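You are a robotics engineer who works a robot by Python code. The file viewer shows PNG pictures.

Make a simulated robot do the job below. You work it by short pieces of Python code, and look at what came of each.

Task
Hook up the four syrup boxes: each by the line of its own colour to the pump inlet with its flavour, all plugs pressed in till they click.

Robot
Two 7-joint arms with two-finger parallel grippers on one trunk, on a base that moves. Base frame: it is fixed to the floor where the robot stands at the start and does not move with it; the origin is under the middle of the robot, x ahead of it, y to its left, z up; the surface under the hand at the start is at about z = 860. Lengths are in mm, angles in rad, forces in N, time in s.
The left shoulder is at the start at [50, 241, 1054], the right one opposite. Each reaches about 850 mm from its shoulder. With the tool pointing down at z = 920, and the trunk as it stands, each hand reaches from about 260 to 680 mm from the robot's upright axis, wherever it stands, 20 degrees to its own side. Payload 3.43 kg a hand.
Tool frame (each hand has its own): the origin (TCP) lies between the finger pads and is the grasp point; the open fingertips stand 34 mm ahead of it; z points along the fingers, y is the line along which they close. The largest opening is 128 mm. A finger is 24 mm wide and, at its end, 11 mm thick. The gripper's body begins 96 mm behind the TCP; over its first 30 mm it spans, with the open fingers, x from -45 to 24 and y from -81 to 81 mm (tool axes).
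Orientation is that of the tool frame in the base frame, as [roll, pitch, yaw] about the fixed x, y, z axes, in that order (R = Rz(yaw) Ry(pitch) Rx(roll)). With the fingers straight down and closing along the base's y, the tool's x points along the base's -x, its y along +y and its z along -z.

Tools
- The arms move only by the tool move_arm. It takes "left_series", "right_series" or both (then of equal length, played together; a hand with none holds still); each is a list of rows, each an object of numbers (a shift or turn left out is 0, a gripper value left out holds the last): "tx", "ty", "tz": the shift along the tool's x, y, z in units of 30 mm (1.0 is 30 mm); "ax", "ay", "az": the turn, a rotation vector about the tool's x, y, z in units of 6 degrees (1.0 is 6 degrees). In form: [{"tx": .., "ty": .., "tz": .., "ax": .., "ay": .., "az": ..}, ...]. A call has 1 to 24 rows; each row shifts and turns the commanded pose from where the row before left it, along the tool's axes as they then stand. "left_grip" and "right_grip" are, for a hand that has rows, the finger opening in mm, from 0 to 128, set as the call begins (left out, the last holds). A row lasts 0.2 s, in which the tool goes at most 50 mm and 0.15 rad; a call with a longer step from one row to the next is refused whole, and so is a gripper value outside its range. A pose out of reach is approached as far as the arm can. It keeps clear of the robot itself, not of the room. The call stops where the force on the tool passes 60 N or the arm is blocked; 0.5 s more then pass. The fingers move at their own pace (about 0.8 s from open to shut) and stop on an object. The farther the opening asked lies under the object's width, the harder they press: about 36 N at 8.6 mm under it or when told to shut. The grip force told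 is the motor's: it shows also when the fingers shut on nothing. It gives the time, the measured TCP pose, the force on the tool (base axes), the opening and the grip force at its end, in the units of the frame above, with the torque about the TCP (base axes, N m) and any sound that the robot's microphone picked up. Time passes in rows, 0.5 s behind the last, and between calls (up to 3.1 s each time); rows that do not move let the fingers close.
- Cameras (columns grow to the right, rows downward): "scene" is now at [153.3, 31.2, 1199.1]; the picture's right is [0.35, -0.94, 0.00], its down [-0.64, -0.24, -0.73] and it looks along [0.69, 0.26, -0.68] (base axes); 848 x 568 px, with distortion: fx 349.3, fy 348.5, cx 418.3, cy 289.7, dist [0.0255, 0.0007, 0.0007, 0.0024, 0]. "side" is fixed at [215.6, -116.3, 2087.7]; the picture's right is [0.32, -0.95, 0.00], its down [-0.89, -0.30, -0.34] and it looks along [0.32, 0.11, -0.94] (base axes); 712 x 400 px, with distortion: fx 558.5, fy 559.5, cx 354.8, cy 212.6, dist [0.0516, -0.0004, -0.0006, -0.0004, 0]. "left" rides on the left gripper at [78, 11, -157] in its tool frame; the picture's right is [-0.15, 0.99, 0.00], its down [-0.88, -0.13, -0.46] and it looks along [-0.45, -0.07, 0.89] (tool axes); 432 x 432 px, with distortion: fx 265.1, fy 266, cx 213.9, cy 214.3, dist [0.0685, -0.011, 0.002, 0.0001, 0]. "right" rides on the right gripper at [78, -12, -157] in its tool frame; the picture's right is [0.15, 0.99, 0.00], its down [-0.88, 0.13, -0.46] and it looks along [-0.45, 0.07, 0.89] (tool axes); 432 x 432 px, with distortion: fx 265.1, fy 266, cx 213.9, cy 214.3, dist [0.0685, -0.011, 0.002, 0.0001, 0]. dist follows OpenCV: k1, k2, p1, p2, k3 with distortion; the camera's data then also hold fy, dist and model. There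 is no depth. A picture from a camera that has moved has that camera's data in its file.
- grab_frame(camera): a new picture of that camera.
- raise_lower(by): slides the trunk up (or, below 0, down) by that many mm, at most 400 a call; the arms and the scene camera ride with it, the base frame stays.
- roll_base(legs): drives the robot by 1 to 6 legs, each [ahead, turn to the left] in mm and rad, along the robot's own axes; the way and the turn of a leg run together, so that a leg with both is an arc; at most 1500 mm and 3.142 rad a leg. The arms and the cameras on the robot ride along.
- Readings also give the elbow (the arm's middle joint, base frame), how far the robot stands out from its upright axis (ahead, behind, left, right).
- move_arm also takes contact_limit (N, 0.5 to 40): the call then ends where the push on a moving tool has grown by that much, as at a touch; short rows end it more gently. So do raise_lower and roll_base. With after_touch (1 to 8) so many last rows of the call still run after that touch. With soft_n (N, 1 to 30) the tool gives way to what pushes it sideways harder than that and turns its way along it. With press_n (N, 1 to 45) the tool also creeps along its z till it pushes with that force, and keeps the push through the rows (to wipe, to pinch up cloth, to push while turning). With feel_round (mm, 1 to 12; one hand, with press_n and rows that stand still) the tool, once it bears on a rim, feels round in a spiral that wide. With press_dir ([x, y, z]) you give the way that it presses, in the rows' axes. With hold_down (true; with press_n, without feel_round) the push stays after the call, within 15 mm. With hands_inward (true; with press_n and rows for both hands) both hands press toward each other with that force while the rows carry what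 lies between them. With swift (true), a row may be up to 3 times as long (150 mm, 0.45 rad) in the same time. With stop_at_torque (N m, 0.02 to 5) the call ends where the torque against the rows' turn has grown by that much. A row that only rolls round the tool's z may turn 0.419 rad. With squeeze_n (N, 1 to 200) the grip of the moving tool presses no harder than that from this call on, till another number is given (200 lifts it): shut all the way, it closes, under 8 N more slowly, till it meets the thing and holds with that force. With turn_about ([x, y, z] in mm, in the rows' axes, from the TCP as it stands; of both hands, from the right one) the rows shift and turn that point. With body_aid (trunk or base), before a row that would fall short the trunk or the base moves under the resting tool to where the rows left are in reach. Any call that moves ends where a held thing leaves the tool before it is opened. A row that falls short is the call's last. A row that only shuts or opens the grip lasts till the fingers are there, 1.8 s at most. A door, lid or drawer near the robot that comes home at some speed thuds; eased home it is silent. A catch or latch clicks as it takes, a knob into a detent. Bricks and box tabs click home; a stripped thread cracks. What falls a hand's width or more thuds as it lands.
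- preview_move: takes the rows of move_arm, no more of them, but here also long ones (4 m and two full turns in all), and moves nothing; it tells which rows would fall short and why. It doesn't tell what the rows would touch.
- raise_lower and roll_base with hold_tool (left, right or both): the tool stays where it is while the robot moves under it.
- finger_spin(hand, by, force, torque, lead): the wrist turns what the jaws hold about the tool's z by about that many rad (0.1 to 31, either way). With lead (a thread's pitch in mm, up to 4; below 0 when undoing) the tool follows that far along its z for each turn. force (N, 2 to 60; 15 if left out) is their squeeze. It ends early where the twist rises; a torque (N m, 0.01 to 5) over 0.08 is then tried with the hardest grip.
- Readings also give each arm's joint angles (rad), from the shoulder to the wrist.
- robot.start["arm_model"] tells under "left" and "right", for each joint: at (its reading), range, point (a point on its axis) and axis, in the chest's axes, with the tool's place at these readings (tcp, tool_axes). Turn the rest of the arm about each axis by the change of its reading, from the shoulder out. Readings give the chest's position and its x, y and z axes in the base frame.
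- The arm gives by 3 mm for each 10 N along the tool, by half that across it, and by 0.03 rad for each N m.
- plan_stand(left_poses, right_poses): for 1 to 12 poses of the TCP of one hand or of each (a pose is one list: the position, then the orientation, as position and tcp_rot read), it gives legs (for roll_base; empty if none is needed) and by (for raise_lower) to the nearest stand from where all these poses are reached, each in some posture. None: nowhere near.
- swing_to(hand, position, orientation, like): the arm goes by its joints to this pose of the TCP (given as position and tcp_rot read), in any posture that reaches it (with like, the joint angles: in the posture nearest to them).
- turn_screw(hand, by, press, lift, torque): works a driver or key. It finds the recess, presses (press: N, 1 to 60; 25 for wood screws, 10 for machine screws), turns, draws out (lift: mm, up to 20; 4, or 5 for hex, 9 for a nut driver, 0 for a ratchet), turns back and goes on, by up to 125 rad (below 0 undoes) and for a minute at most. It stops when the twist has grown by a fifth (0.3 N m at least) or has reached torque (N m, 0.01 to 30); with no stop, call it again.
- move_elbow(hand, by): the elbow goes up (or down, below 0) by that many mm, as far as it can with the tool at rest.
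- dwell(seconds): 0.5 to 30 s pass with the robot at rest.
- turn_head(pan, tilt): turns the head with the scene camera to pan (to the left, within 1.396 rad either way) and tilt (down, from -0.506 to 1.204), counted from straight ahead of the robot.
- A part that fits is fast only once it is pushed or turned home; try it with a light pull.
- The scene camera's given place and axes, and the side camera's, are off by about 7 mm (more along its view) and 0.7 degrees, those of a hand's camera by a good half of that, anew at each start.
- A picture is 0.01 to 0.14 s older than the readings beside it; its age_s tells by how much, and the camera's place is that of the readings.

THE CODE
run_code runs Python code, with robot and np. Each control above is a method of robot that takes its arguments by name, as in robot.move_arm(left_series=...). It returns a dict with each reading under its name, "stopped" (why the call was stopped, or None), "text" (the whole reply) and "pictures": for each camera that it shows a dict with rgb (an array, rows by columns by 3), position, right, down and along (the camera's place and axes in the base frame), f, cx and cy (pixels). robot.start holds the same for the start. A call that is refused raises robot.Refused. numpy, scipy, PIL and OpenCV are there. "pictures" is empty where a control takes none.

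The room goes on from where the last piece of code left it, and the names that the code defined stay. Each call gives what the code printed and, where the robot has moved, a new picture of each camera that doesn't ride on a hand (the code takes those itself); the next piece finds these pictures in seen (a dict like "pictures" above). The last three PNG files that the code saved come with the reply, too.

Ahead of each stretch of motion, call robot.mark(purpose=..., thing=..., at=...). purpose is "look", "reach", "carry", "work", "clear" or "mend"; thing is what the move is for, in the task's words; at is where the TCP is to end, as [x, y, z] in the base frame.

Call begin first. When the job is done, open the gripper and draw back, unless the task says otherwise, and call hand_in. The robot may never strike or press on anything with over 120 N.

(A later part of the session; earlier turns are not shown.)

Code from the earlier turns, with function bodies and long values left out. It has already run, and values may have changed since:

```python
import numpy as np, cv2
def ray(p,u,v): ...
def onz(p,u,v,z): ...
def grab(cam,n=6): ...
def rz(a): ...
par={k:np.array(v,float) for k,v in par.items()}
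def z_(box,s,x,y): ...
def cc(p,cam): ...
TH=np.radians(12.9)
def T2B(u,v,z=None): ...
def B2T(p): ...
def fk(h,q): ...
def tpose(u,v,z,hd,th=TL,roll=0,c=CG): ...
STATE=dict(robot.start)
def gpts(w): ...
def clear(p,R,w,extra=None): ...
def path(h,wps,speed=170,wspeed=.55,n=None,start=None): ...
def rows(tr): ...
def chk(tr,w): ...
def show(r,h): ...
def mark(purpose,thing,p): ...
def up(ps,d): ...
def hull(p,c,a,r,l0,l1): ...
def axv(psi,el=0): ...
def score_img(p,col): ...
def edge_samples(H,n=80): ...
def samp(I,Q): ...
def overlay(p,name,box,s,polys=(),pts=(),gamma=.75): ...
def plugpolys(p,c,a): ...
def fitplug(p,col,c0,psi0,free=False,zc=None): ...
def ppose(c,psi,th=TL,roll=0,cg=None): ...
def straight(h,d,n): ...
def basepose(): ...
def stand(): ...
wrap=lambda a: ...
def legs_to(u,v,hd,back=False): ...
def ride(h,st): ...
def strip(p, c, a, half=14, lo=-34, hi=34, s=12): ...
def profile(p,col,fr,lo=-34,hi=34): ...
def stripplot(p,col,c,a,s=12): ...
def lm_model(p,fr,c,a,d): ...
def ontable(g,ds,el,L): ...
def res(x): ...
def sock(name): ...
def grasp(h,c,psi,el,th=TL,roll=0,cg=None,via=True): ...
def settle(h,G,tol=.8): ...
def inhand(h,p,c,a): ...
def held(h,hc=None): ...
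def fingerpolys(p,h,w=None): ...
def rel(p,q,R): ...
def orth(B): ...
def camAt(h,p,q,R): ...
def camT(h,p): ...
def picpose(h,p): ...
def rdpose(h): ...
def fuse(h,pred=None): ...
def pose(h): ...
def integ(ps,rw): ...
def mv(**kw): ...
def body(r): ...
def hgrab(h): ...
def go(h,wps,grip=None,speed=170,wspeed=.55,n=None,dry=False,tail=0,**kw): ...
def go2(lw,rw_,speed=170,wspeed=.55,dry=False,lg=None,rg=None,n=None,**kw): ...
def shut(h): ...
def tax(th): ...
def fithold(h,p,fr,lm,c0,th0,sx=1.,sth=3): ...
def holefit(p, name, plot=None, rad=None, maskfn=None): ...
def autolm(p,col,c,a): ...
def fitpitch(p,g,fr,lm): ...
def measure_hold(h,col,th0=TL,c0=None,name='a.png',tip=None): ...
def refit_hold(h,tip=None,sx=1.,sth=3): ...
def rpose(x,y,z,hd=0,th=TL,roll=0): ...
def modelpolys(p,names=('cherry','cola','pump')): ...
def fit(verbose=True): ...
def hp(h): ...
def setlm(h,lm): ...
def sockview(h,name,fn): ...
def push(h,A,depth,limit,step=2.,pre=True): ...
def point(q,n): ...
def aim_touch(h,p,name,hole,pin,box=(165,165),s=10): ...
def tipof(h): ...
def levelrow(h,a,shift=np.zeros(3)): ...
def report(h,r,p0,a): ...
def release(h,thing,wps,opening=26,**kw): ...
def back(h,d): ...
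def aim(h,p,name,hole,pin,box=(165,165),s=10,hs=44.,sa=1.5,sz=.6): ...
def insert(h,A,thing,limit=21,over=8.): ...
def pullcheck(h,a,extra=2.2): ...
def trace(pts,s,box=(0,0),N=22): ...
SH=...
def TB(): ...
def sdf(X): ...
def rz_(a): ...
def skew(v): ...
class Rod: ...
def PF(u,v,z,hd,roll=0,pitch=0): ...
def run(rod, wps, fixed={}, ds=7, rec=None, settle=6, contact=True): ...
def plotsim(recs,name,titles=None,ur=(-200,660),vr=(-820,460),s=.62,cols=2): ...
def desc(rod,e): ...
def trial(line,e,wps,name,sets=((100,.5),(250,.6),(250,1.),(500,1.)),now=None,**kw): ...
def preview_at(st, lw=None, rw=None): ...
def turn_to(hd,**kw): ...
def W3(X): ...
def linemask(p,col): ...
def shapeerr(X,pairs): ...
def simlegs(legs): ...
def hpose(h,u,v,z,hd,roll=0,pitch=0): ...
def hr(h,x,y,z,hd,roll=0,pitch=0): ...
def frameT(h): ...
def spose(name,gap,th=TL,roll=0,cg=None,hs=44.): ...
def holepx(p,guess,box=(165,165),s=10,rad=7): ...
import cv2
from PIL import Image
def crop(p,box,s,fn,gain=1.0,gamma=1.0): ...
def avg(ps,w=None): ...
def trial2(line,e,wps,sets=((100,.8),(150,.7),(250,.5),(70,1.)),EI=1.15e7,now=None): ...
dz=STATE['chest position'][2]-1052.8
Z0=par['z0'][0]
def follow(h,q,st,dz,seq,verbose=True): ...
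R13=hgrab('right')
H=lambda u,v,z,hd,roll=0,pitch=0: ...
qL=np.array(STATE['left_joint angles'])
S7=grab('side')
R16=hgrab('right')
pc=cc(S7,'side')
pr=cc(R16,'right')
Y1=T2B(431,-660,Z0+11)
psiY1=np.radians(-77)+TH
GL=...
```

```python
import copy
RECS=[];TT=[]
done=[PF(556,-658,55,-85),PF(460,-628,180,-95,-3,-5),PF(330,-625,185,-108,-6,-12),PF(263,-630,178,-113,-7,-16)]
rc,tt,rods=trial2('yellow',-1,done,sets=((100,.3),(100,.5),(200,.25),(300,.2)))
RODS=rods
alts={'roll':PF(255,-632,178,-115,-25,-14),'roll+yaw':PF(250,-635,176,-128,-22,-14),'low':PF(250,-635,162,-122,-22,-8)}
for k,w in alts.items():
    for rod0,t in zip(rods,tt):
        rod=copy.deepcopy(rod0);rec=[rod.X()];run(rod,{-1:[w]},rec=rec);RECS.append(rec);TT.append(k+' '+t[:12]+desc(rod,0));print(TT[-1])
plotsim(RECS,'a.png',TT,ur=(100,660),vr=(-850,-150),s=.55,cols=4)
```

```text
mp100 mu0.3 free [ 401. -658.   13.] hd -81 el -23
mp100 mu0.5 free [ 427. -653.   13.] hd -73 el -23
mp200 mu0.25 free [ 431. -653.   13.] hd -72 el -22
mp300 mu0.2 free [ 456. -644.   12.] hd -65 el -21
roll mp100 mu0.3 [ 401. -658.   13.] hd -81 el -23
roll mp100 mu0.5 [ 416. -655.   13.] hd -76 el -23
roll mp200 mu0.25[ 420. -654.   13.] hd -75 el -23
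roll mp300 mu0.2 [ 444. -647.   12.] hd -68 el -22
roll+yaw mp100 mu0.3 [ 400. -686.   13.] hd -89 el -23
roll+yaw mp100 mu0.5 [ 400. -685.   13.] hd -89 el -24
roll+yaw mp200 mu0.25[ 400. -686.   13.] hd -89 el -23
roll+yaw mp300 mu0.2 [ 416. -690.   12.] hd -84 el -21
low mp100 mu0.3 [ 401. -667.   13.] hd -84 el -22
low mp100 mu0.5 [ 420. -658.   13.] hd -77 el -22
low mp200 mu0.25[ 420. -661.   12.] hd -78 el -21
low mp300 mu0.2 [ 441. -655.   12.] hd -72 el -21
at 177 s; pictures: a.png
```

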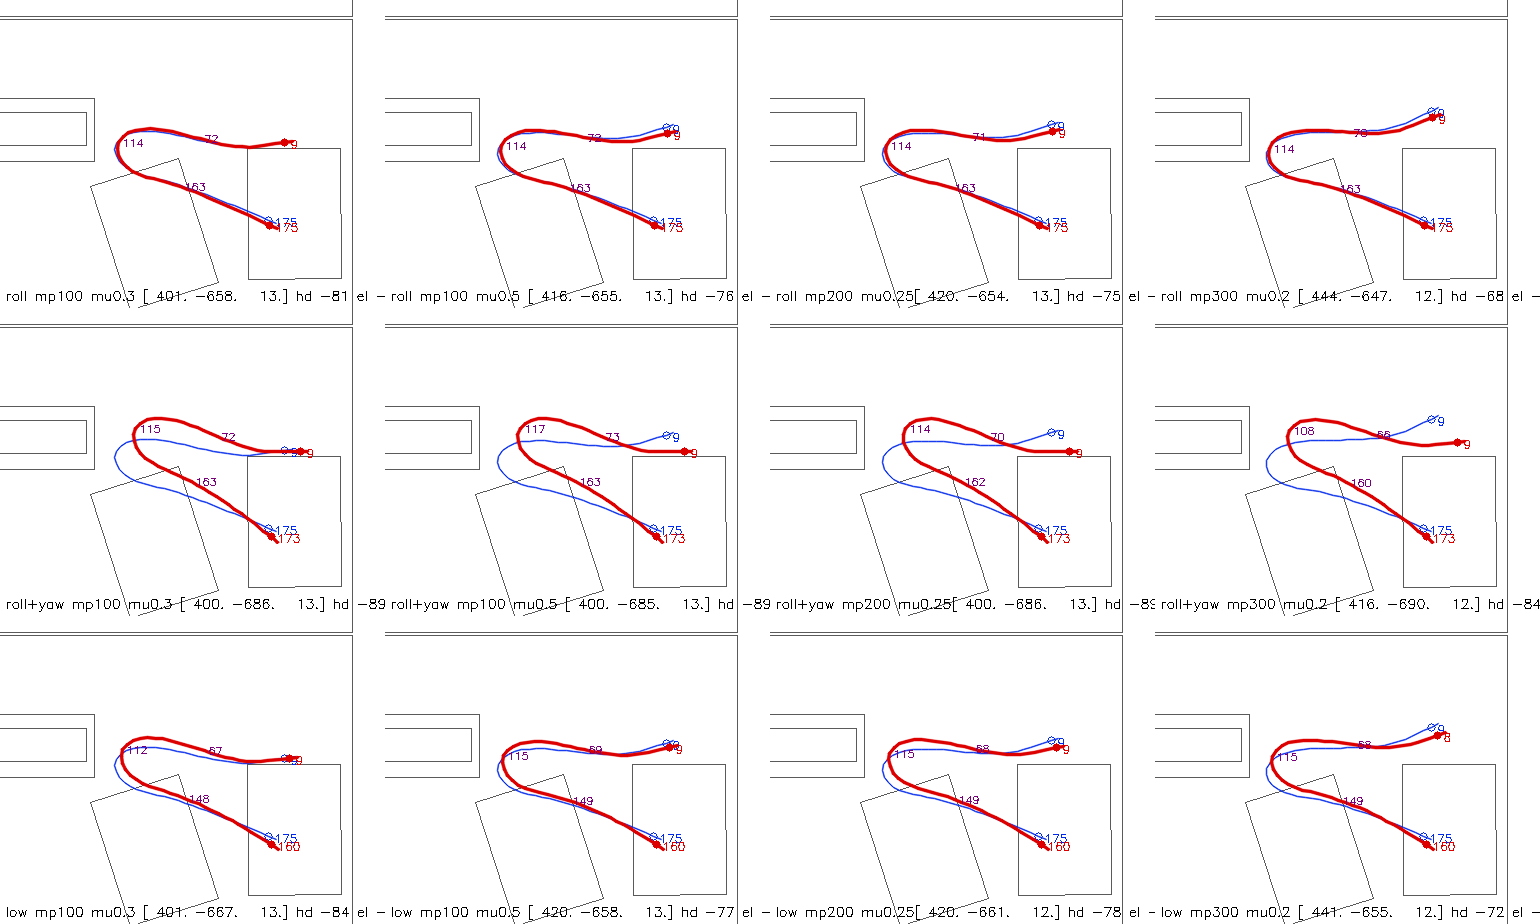

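```python
st=(-216,-529,-28)
GL=ppose(Y1,psiY1,np.radians(3),np.radians(4))
preview_at(st,lw=[up(GL,200),up(GL,100),GL],rw=[pose('right')])
P2=H(272,-632,178,-113,-27,-15)
print(B2T(P2[0]-P2[1][:,2]*236),{k:round(v) for k,v in clear(*P2,18).items() if v<80})
preview_at(st,lw=[up(GL,200),up(GL,100),GL],rw=[P2])
q,_,_=follow('left',qL,st,dz,[up(GL,160),GL]);pts=fk('left',q)[2]
Rb=rz(np.radians(st[2])+TH);W=np.array([Rb@x+T2B(st[0],st[1],1052.8+dz) for x in pts]);print([B2T(x).round() for x in W[[1,3,5]]])
seg=np.linspace(W[3],W[5],30);X=gpts(18)
for nm,P_ in(('now',pose('right')),('P2',P2)):
    Q=P_[0]+X@P_[1].T;print(nm,'to forearm axis',np.linalg.norm(Q[:,None]-seg,axis=2).min().round(),'to left hand',np.linalg.norm(Q[:,None]-(GL[0]+gpts(26)@GL[1].T),axis=2).min().round())
pT=camT('right',R13)
for px in[(288,590),(268,672),(230,680),(190,800),(165,870),(125,1000),(362,590),(325,950)]:
    o,d=ray(pT,*z_((130,60),5,*px));print(px,(o+d*(12-o[0])/d[0]).round(1))
```

```text
(-216, -529, -28) left hand would fall short: row 11 (row 11: the arm is stretched; short by 3.0 mm and 0.017 rad; another posture of the arm reaches the last pose; with body_aid the robot looks for a place from which the rows are in reach)
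[ 160.12 -586.45 1274.83] {'cola': 36}
(-216, -529, -28) left hand would fall short: row 11 (row 11: the arm is stretched; short by 3.0 mm and 0.017 rad; another posture of the arm reaches the last pose; with body_aid the robot looks for a place from which the rows are in reach)
left (-216, -529, -28) err 0.0 0.0 [ 1.61  0.29 -1.76  0.7   1.82 -1.47 -0.46] reach 586
[array([ -59., -340., 1147.]), array([ 241., -420., 1156.]), array([ 445., -640., 1135.])]
now to forearm axis 75.0 to left hand 62.0
P2 to forearm axis 76.0 to left hand 62.0
(288, 590) [ 12.  -24.9  22.5]
(268, 672) [ 12.  -24.6  -8.5]
(230, 680) [ 12.  -28.9 -12.6]
(190, 800) [ 12.  -28.9 -43.9]
(165, 870) [ 12.  -29.1 -57.7]
(125, 1000) [ 12.  -28.8 -77.6]
(362, 590) [ 12.  -14.1  27. ]
(325, 950) [ 12.  -13.4 -67.5]
at 177 s; pictures: scene, side
```

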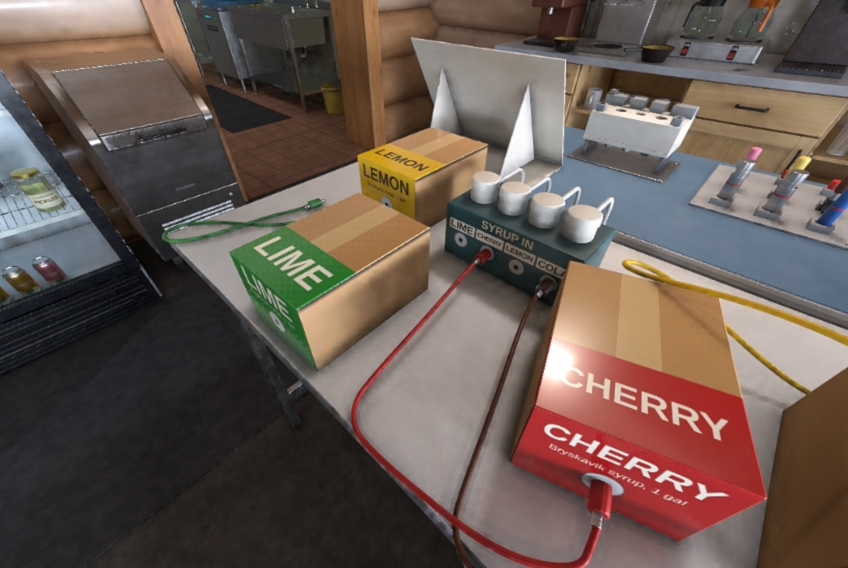

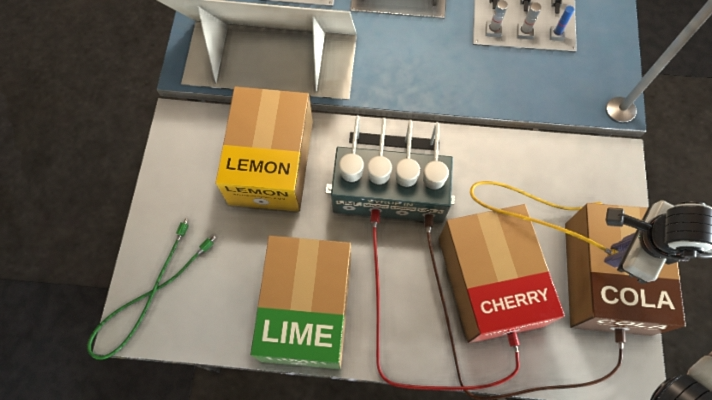

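```python
def gpts(w):
    P_=[]
    for z in list(np.arange(34,-96,-8.)):
        t,x=(12,12) if z>-6 else (18,12.5) if z>-70 else (20,13)
        for sx in(-x,0,x):
            for sy in(-1,1):
                P_+=[(sx,sy*w/2,z),(sx,sy*(w/2+t),z)]
    for z in(-96,-126,-160):
        for x in(-45,-10,24):
            for y in np.linspace(-81,81,13): P_.append((x,y,z))
    for x in(55,100):
        for y in(-35,35):
            for z in(-140,-185): P_.append((x,y,z))
    for a in np.arange(0,6.28,.5):
        for z in(-170,-236,-280): P_.append((55*np.cos(a),55*np.sin(a),z))
    return np.array(P_,float)
mark('reach','yellow line: far plug',ride('left',(-216,-529,-28)))
pR=pose('right')
r=turn_to(-28.3,hold_tool='right')
print(pose('right')[0]-pR[0],B2T(pose('left')[0]),STATE['chest position'],STATE['right_joint angles'])
L20=hgrab('left');Image.fromarray(cv2.resize(L20['rgb'],None,fx=2.4,fy=2.4,interpolation=cv2.INTER_LANCZOS4)).save('b.png')
S8=grab('side');crop(S8,(440,110,680,300),5,'a.png',1.1,.9)
```

```text
turn None [-213.92 -528.38  -18.86]
[-1.32  9.33 -0.19] [ 360.92 -280.92 1156.04] [172.9, -504.2, 1148.6] [2.157, -0.079, -1.901, 1.189, -1.0, 1.415, -0.328]
at 186 s; pictures: scene, side, b.png, a.png
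```

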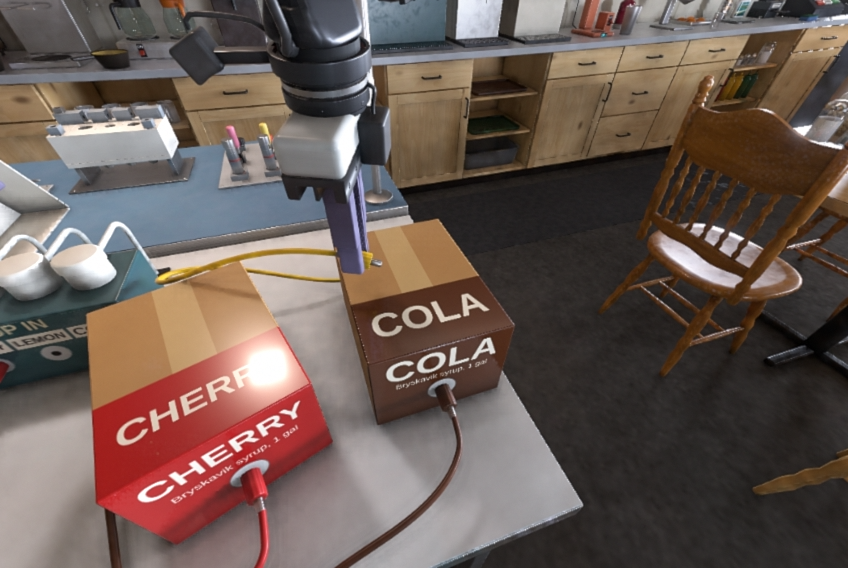

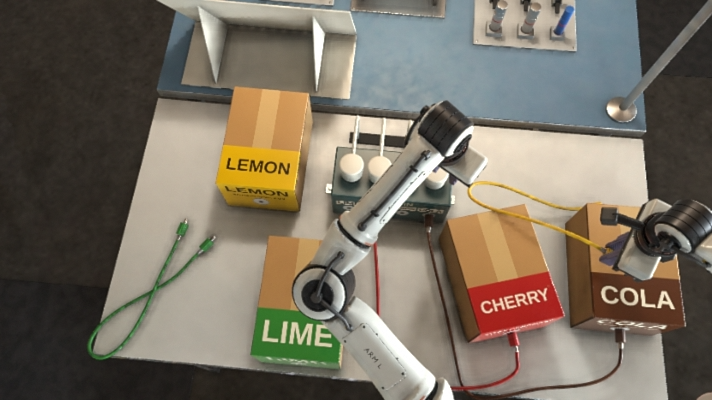

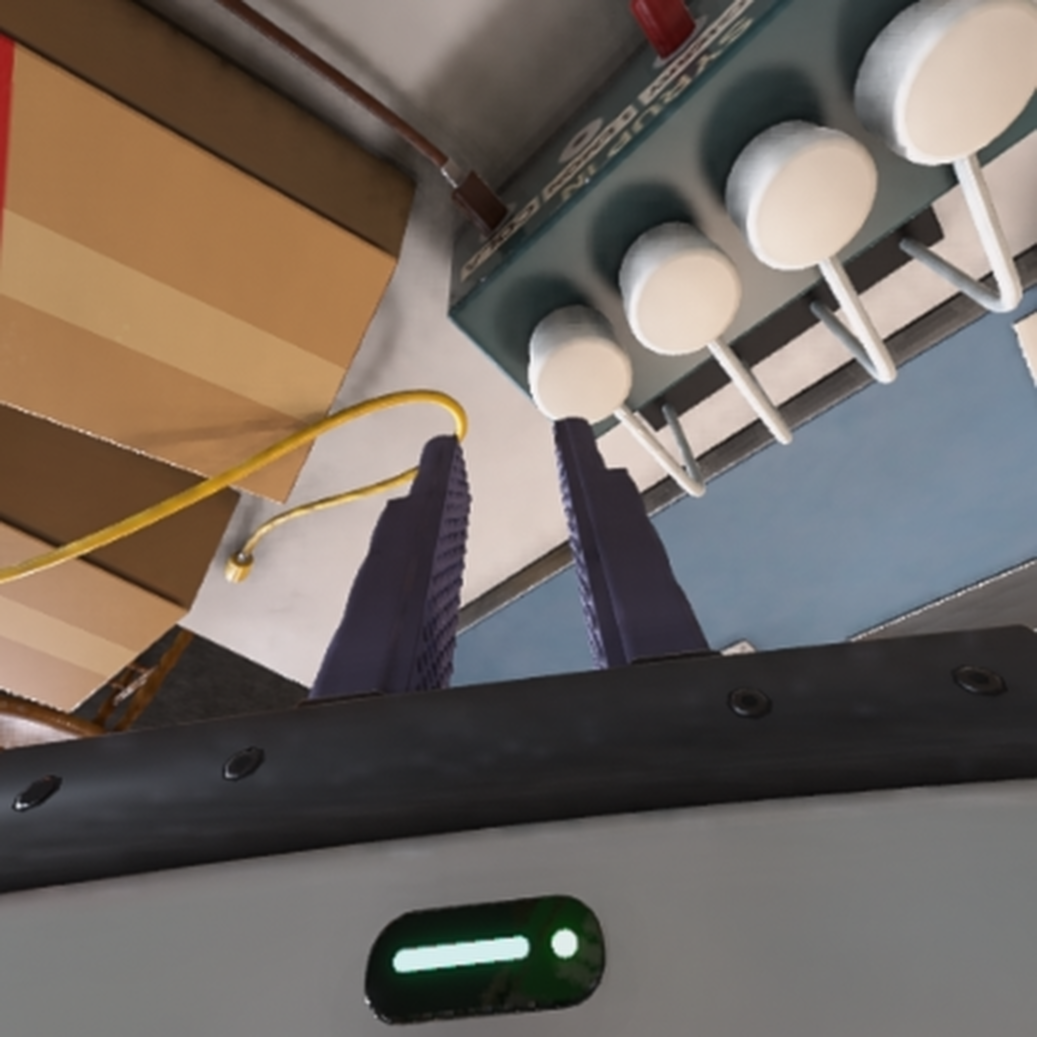

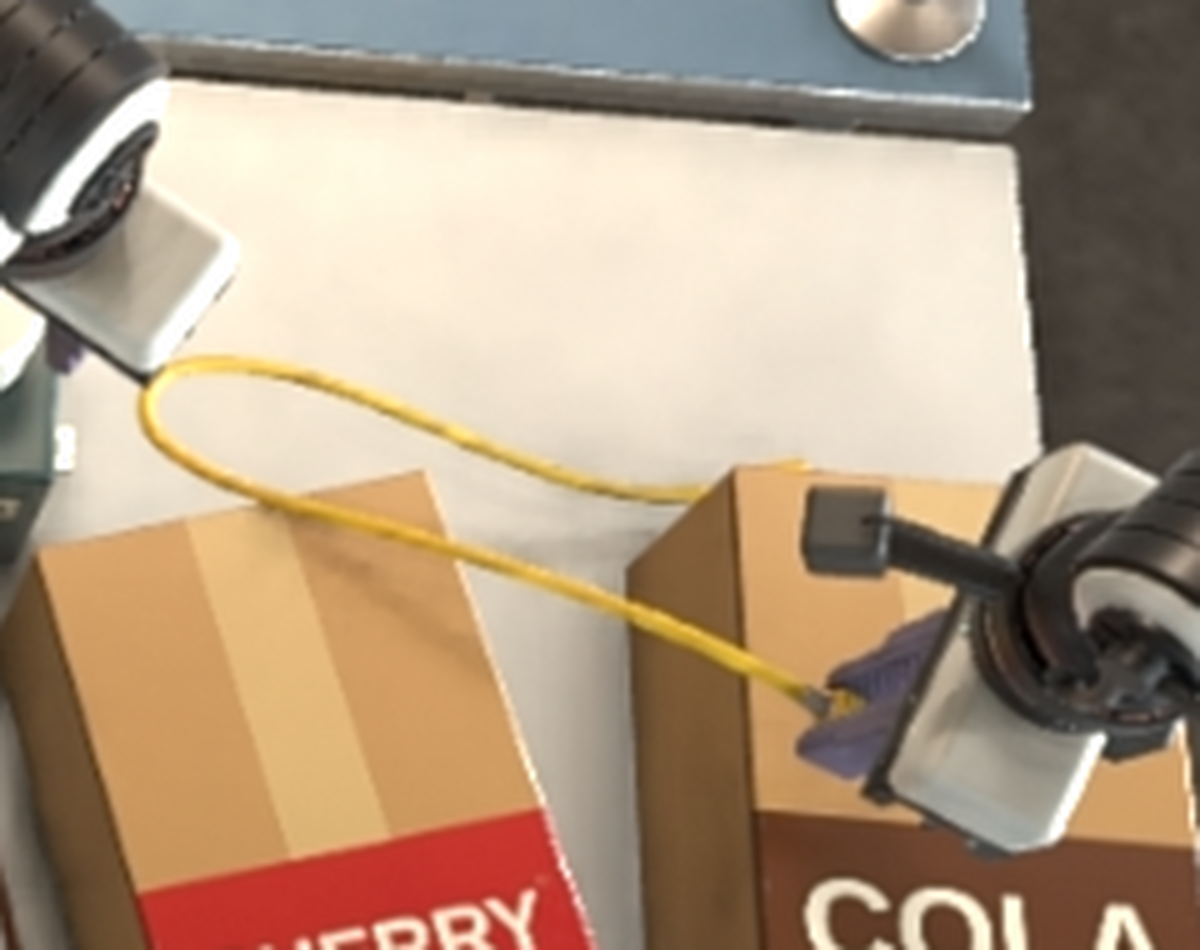

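```python
print([l for l in r['text'].split('\n') if not l.startswith(('left_','right_'))])
pl=cc(L20,'left');print(B2T(onz(pl,(236+.5)/2.4-.5,(569+.5)/2.4-.5,Z0+11)))
st=tuple(stand());qL=np.array(STATE['left_joint angles'])
for hd in(-18.9,-24,-27,-29):
  for th,ro in((3,2),(8,0)):
    GL=ppose(Y1,psiY1,np.radians(th),np.radians(ro));follow('left',qL,(-214,-528,hd),dz,[up(GL,160),GL])
print({k:round(v,1) for k,v in clear(*GL,26).items() if v<40})
for hd in(-25,-27,-29): preview_at((-214,-528,hd),rw=[pose('right')])
```

```text
['time: 186.4', 'trunk travel left (down, up): [-320.0, 81.0]', 'robot x, y, heading: [174.9, -502.0, -0.104]', 'stands out: [534.0, 280.0, 575.0, 296.0]', 'chest position: [172.9, -504.2, 1148.6]', 'chest axes: [[0.9949, -0.1004, -0.0001], [0.1004, 0.9949, 0.0], [0.0001, 0.0, 1.0]]', 'head pan, tilt: [0.002, 0.749]', 'cut short: leg 1']
[ 434.52 -670.62  870.77]
left (-214, -528, -18.9) err 20.9 24.8 [ 1.57 -0.1  -1.75  0.27  1.8  -1.5  -0.66] reach 618
left (-214, -528, -18.9) err 0.0 1.1 [ 1.59  0.08 -1.73  0.59  1.78 -1.38 -0.52] reach 595
left (-214, -528, -24) err 0.0 2.3 [ 1.6   0.15 -1.75  0.58  1.79 -1.47 -0.5 ] reach 596
left (-214, -528, -24) err 0.0 0.0 [ 1.62  0.29 -1.74  0.84  1.76 -1.35 -0.39] reach 573
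left (-214, -528, -27) err 0.0 0.0 [ 1.62  0.28 -1.76  0.74  1.78 -1.45 -0.42] reach 583
left (-214, -528, -27) err 0.0 0.0 [ 1.63  0.4  -1.75  0.95  1.75 -1.34 -0.34] reach 560
left (-214, -528, -29) err 0.0 0.0 [ 1.62  0.36 -1.76  0.83  1.78 -1.44 -0.38] reach 574
left (-214, -528, -29) err 0.0 0.0 [ 1.63  0.47 -1.76  1.02  1.74 -1.33 -0.3 ] reach 552
{'table': np.float64(3.9), 'cola': 1.1}
(-214, -528, -25) every row is in reach
(-214, -528, -27) every row is in reach
(-214, -528, -29) right hand would fall short: row 19 (row 19: the arm would meet the robot's body; short by 3.0 mm and 0.0 rad; no clear posture reaches the last pose from here; it does with the base 100.0 mm ahead and 0.0 to the left; it does with the tool turned by [0.262, 0.0, 0.035] rad about the base axes; with body_aid the robot looks for a place from which the rows are in reach)
at 186 s; pictures: scene, side
```

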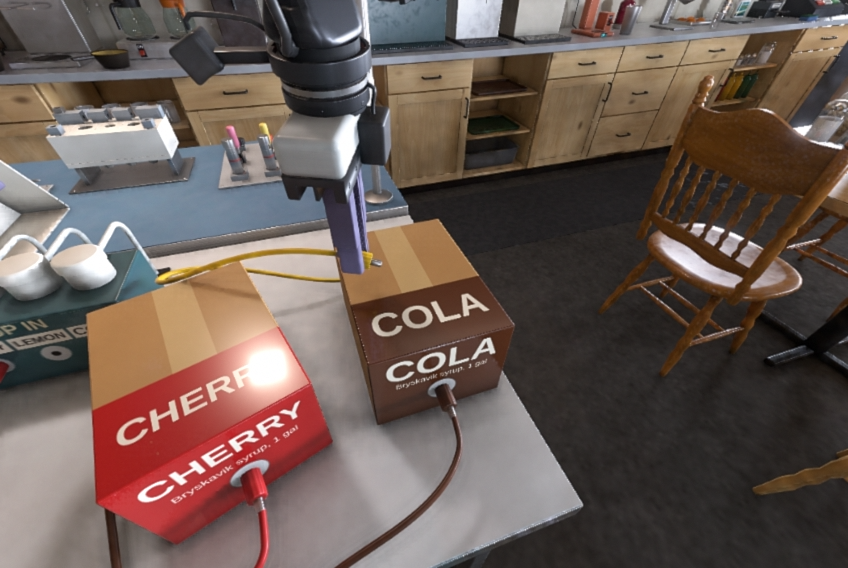

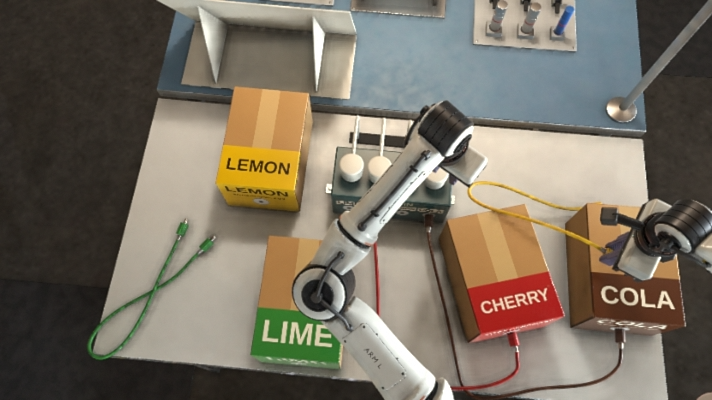

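```python
pR=pose('right')
r=turn_to(-27.3,hold_tool='right')
print([l for l in r['text'].split('\n') if not l.startswith(('left_','right_'))][-2:])
print(pose('right')[0]-pR[0],B2T(pose('left')[0]),STATE['chest position'],STATE['right_joint angles'])
L20=hgrab('left');Image.fromarray(cv2.resize(L20['rgb'],None,fx=2.4,fy=2.4,interpolation=cv2.INTER_LANCZOS4)).save('b.png')
```

```text
turn None [-218.72 -529.64  -25.16]
['head pan, tilt: [0.002, 0.749]', 'cut short: leg 1']
[-0.31 -0.57 -0.36] [ 385.41 -349.07 1156.47] [172.9, -504.3, 1148.6] [2.124, -0.23, -1.854, 1.028, -1.004, 1.447, -0.421]
at 188 s; pictures: scene, side, b.png
```

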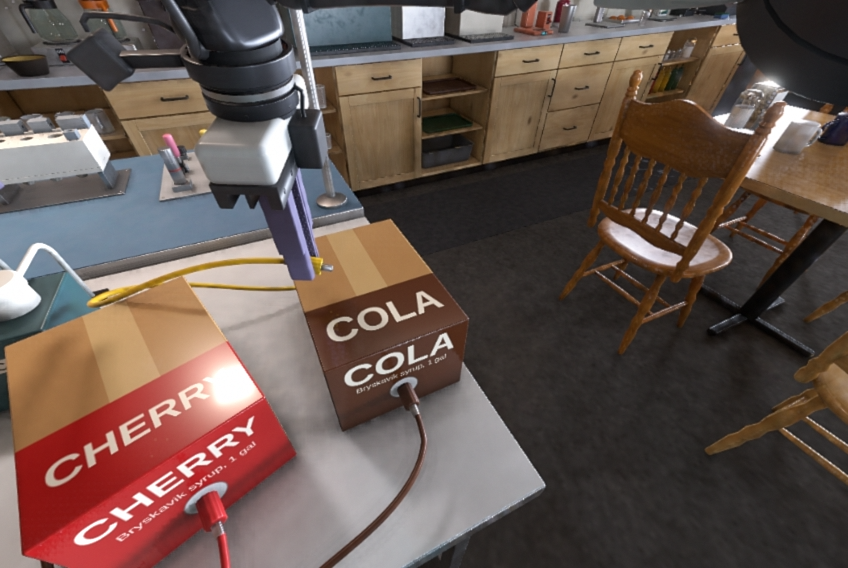

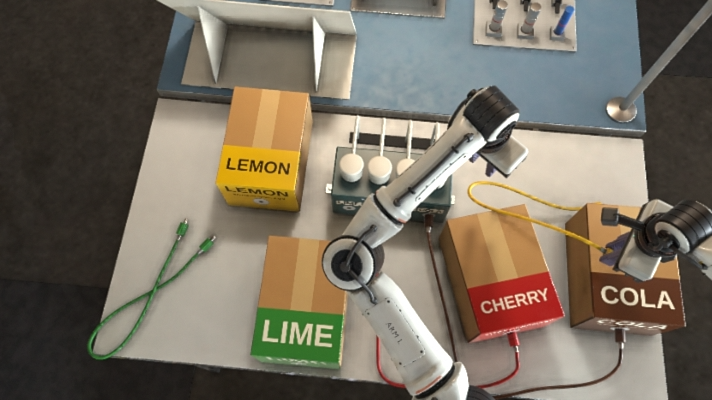

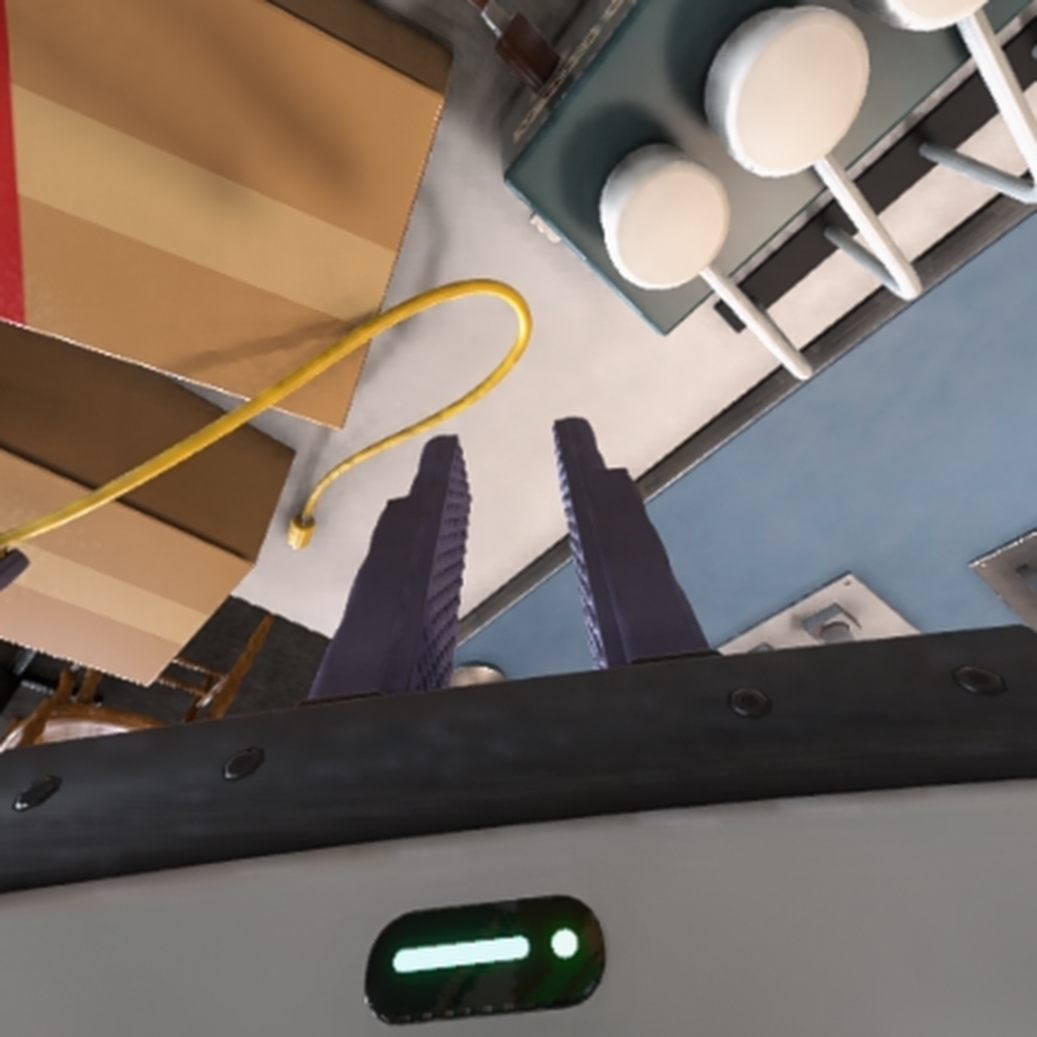

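```python
pl=cc(L20,'left');c0=onz(pl,(299+.5)/2.4-.5,(532+.5)/2.4-.5,Z0+12);print(B2T(c0))
Y1=T2B(434,-664,Z0+12);psiY1=np.radians(-72)+TH
GL=ppose(Y1,psiY1,np.radians(5),np.radians(2))
wp=[tpose(435,-490,Z0+185,-50,np.radians(11)),tpose(440,-605,Z0+100,-68,np.radians(7),1),up(GL,42)]
def handgap(h,wps):
    from scipy.spatial import cKDTree
    o='left' if h=='right' else 'right';X=gpts(28);P_=pose(o);t=cKDTree(P_[0]+X@P_[1].T)
    return round(min(t.query(p+X@R.T)[0].min() for p,R in path(h,wps)))
print('gap',handgap('left',wp))
def ok(h,wps,**kw):
    tr=path(h,wps,kw.get('speed',170),kw.get('wspeed',.55));chk(tr,kw.get('grip') or STATE[h+'_gripper_width']);n=min(24,len(tr)-1)
    t=robot.preview_move(**{h+'_series':rows(path(h,wps,n=n))})['text'];print(t);return 'every row' in t
print(ok('left',wp+[GL],grip=25))
```

```text
[ 432.55 -667.44  871.77]
gap 31
rows 16 clear {'table': 5, 'cola': 7}
every row is in reach
True
at 188 s; pictures: scene, side
```

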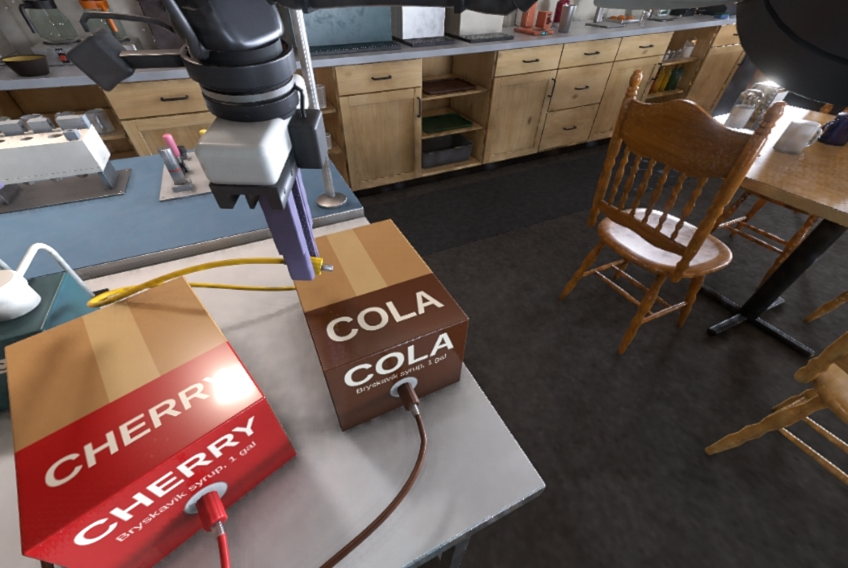

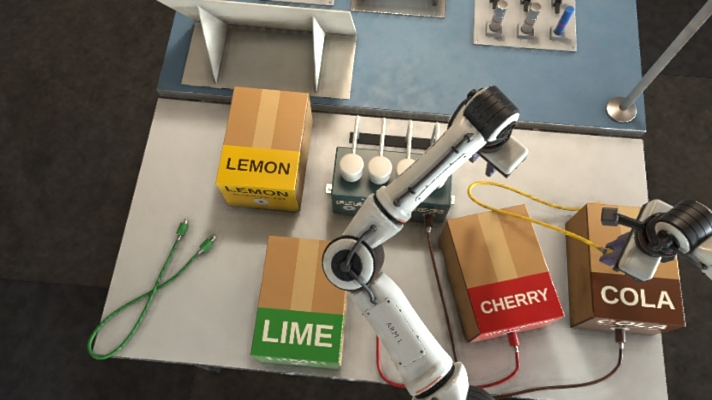

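```python
mark('reach','yellow line: far plug',GL[0])
r=go('left',wp,grip=26,speed=150)
L21=hgrab('left');pc=cc(L21,'left')
g=fitplug(pc,'yellow',Y1,psiY1,zc=Z0+12)
im,fr,lm=autolm(pc,'yellow',g[0],axv(g[1],np.radians(-18)));Image.fromarray(im).save('b.png')
overlay(pc,'a.png',(130,80,310,260),5,plugpolys(pc,g[0],axv(g[1],np.radians(-18))),[])
```

```text
rows 17 clear {'table': 47, 'cola': 9}
stopped None | t 192.1 left [ 834.87 -484.28  942.78] T [ 433.35 -658.44  942.78] rot [-3.105, 0.086, 2.113] F [0.2, -0.8, -1.0] w 26.5 0.1 elb [584.6, -295.4, 1175.2]
  err [0.1  0.04 0.5 ] [ 0.02  0.07 -0.01]
yellow c [ 835.31 -488.7   871.77] T [ 432.8  -662.85  871.77] hd -72.3 r,L 9.3 27.5
model [-21.43  -8.96  -5.09  18.16  23.08] found [-24.65 -10.65    nan  17.75    nan]
at 192 s; pictures: scene, side, b.png, a.png
```

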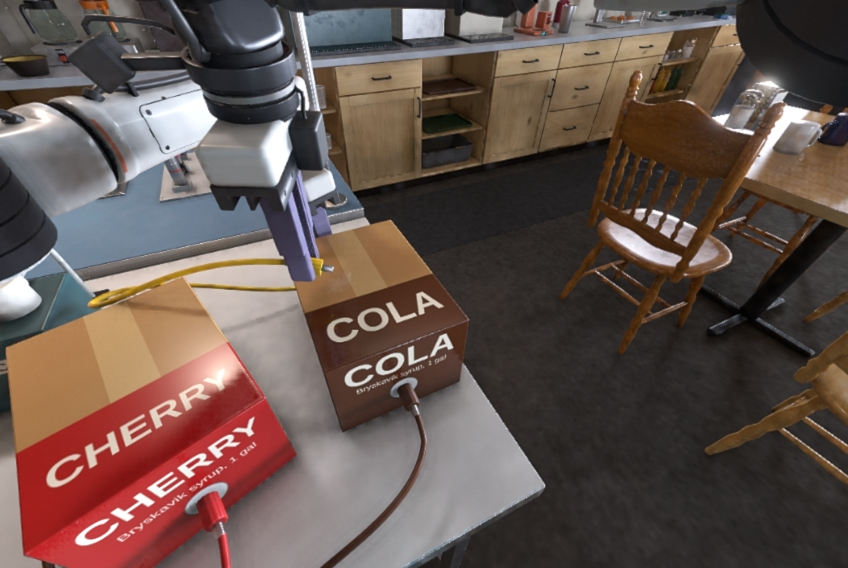

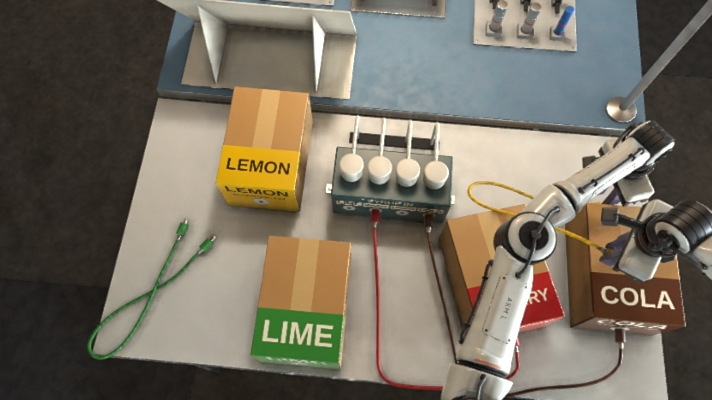

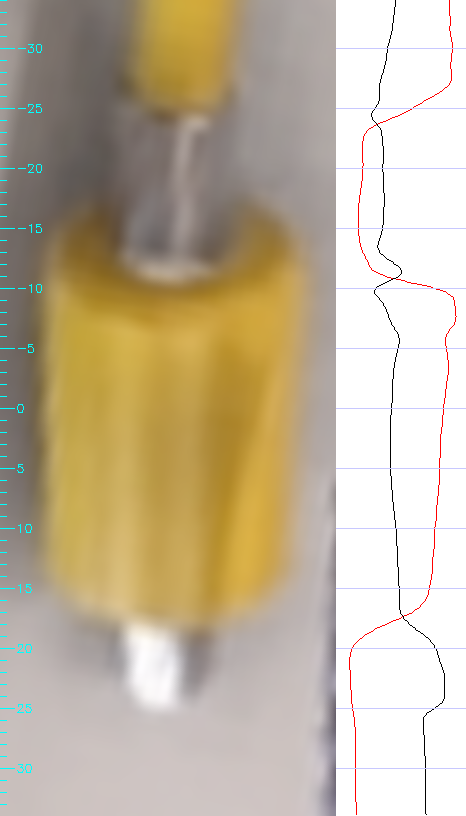

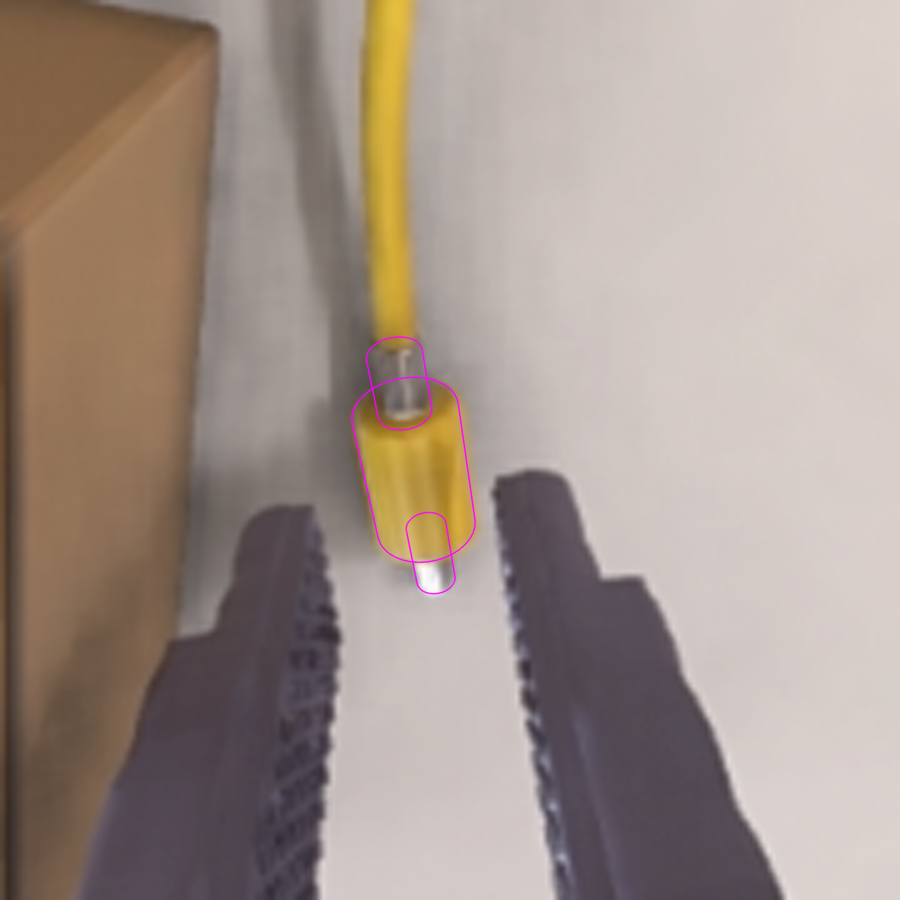

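```python
lm[2]=-7.2;lm[4]=25.3
gp=fitpitch(pc,g,fr,lm);print(B2T(gp[0]),np.degrees(gp[2]))
GL=ppose(gp[0],gp[1],np.radians(5),np.radians(2),cg=np.array([-3,0,28.6]))
print({k:round(v,1) for k,v in clear(*GL,26.5).items() if v<40});print(ok('left',[GL],speed=90))
```

```text
ds,pitch -0.1 -10.9 [ 0.47 -0.88 -0.82  1.49 -0.85]
[ 432.76 -662.73  871.49] -10.88253365778947
{'table': np.float64(4.2), 'cola': 6.2}
rows 4 clear {'table': 4, 'cola': 6}
every row is in reach
True
at 192 s; pictures: scene, side
```

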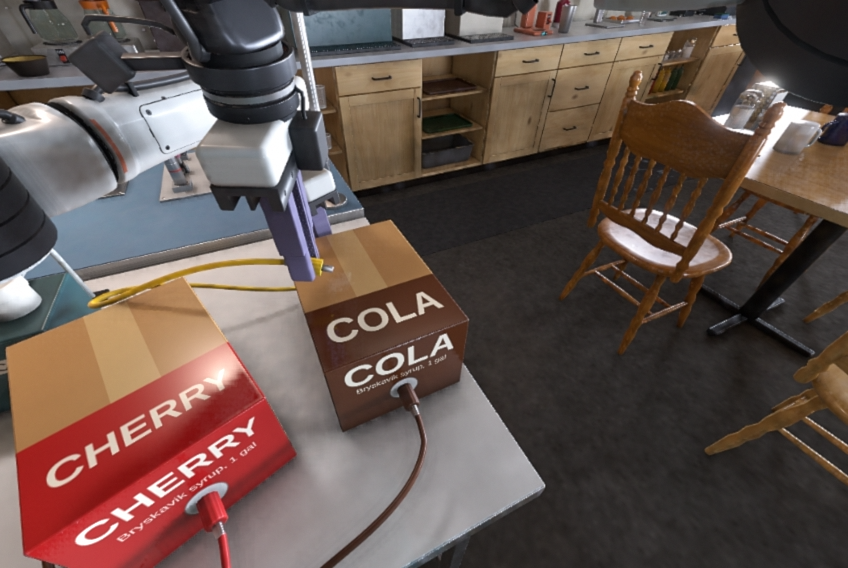

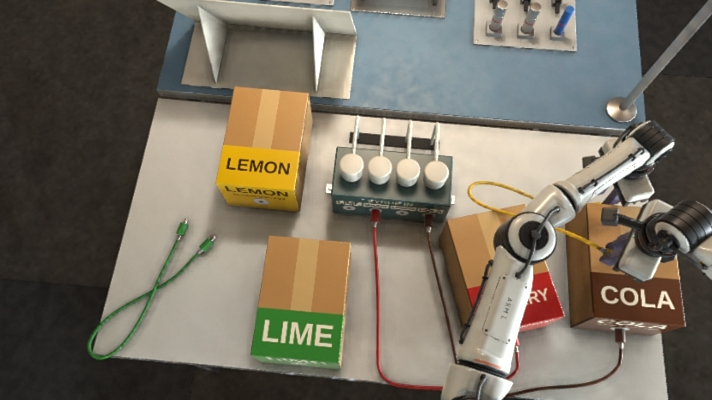

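```python
r=go('left',[GL],speed=90,contact_limit=10)
assert not r['stopped']
p_,R_=pose('left');cT=R_.T@(gp[0]-p_);aT=R_.T@axv(gp[1],gp[2]);print('plug in tool',cT,np.degrees(np.arctan2(aT[2],-aT[0])))
r=shut('left')
measure_hold('left','yellow',float(np.arctan2(aT[2],-aT[0])),cT*[1,0,1],name='b.png')
L22=hgrab('left');pc=cc(L22,'left');overlay(pc,'a.png',(165,140,270,260),8,plugpolys(pc,*held('left')),[])
```

```text
rows 4 clear {'table': 4, 'cola': 6}
stopped None | t 194.4 left [ 832.42 -483.44  899.78] T [ 431.15 -657.08  899.78] rot [-3.107, 0.09, 2.107] F [-0.7, 0.0, -0.2] w 26.5 0.0 elb [581.6, -288.9, 1151.3]
  err [-0.89 -0.07  0.08] [-0.06 -0.03 -0.09]
plug in tool [-3.35  0.81 28.69] 15.942074060817996
stopped None | t 195.2 left [ 832.08 -483.35  899.84] T [ 430.84 -656.91  899.84] rot [-3.107, 0.089, 2.104] F [0.5, -0.4, 0.4] w 17.3 36.1 elb [581.6, -288.9, 1151.3]
  > left_mean force: [-0.07, -0.32, 0.11]
  > right_mean force: [-0.23, 0.05, -0.41]
model [-25.94 -10.97  -6.67  21.27  27.33] found [-27.25 -11.15    nan  20.05    nan]
left hold [-2.73 29.02] tilt 16.3 [ 1.5  -2.31  0.96]
at 195 s; pictures: scene, side, b.png, a.png
```

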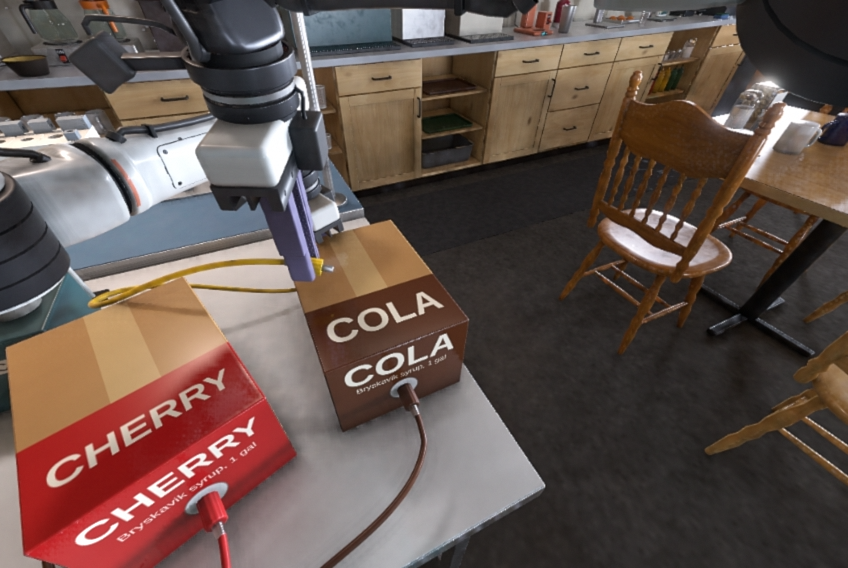

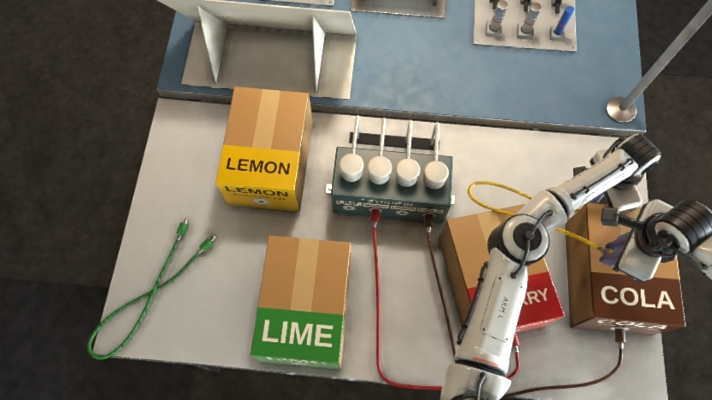

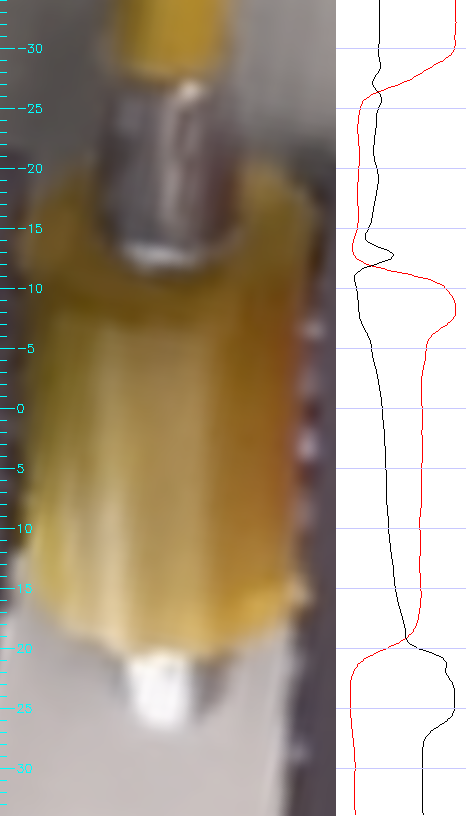

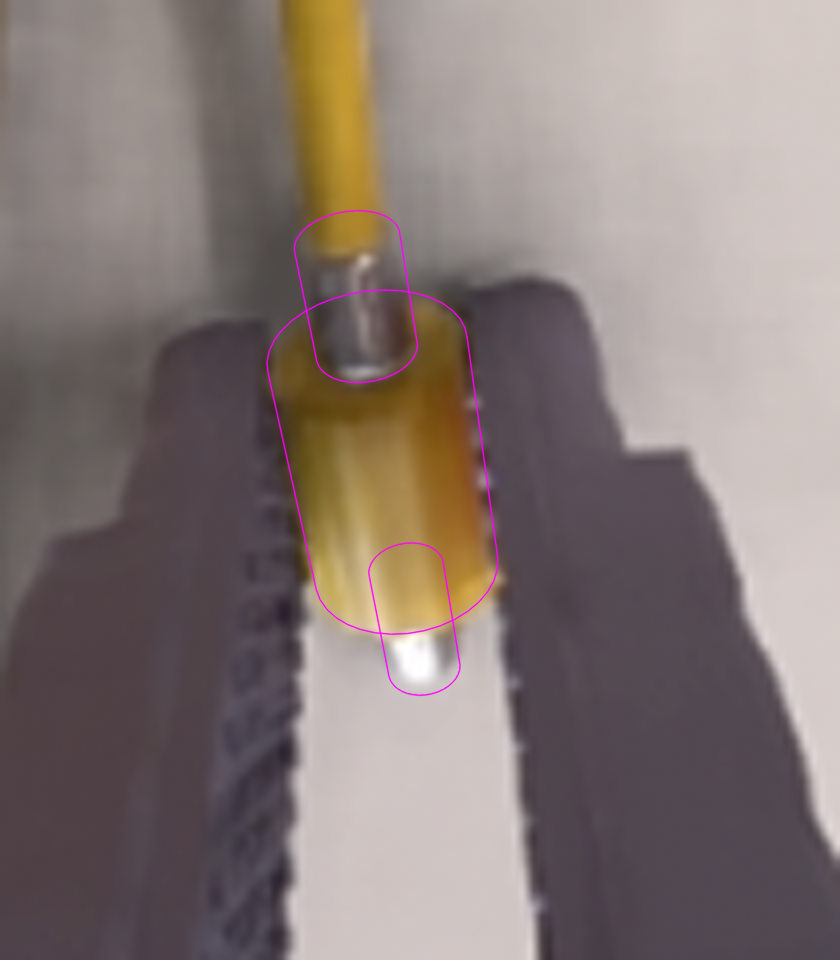

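```python
setlm('left',[-27.25,-11.6,-7.4,20.3,26.9])
S9=grab('side');crop(S9,(75,205,235,375),6,'a.png',1.0,.9)
print(SH['green'].shape,np.linalg.norm(np.diff(SH['green'],axis=0),axis=1).sum(),SH['green'][[0,1,-2,-1]])
```

```text
left hold [-2.83 28.95] tilt 15.5 [ 0.8  -1.04 -0.46  0.8  -0.27]
(23, 2) 656.2028994425629 [[288.05 167.08]
 [263.86 184.7 ]
 [237.56 159.64]
 [258.25 137.97]]
at 195 s; pictures: a.png
```

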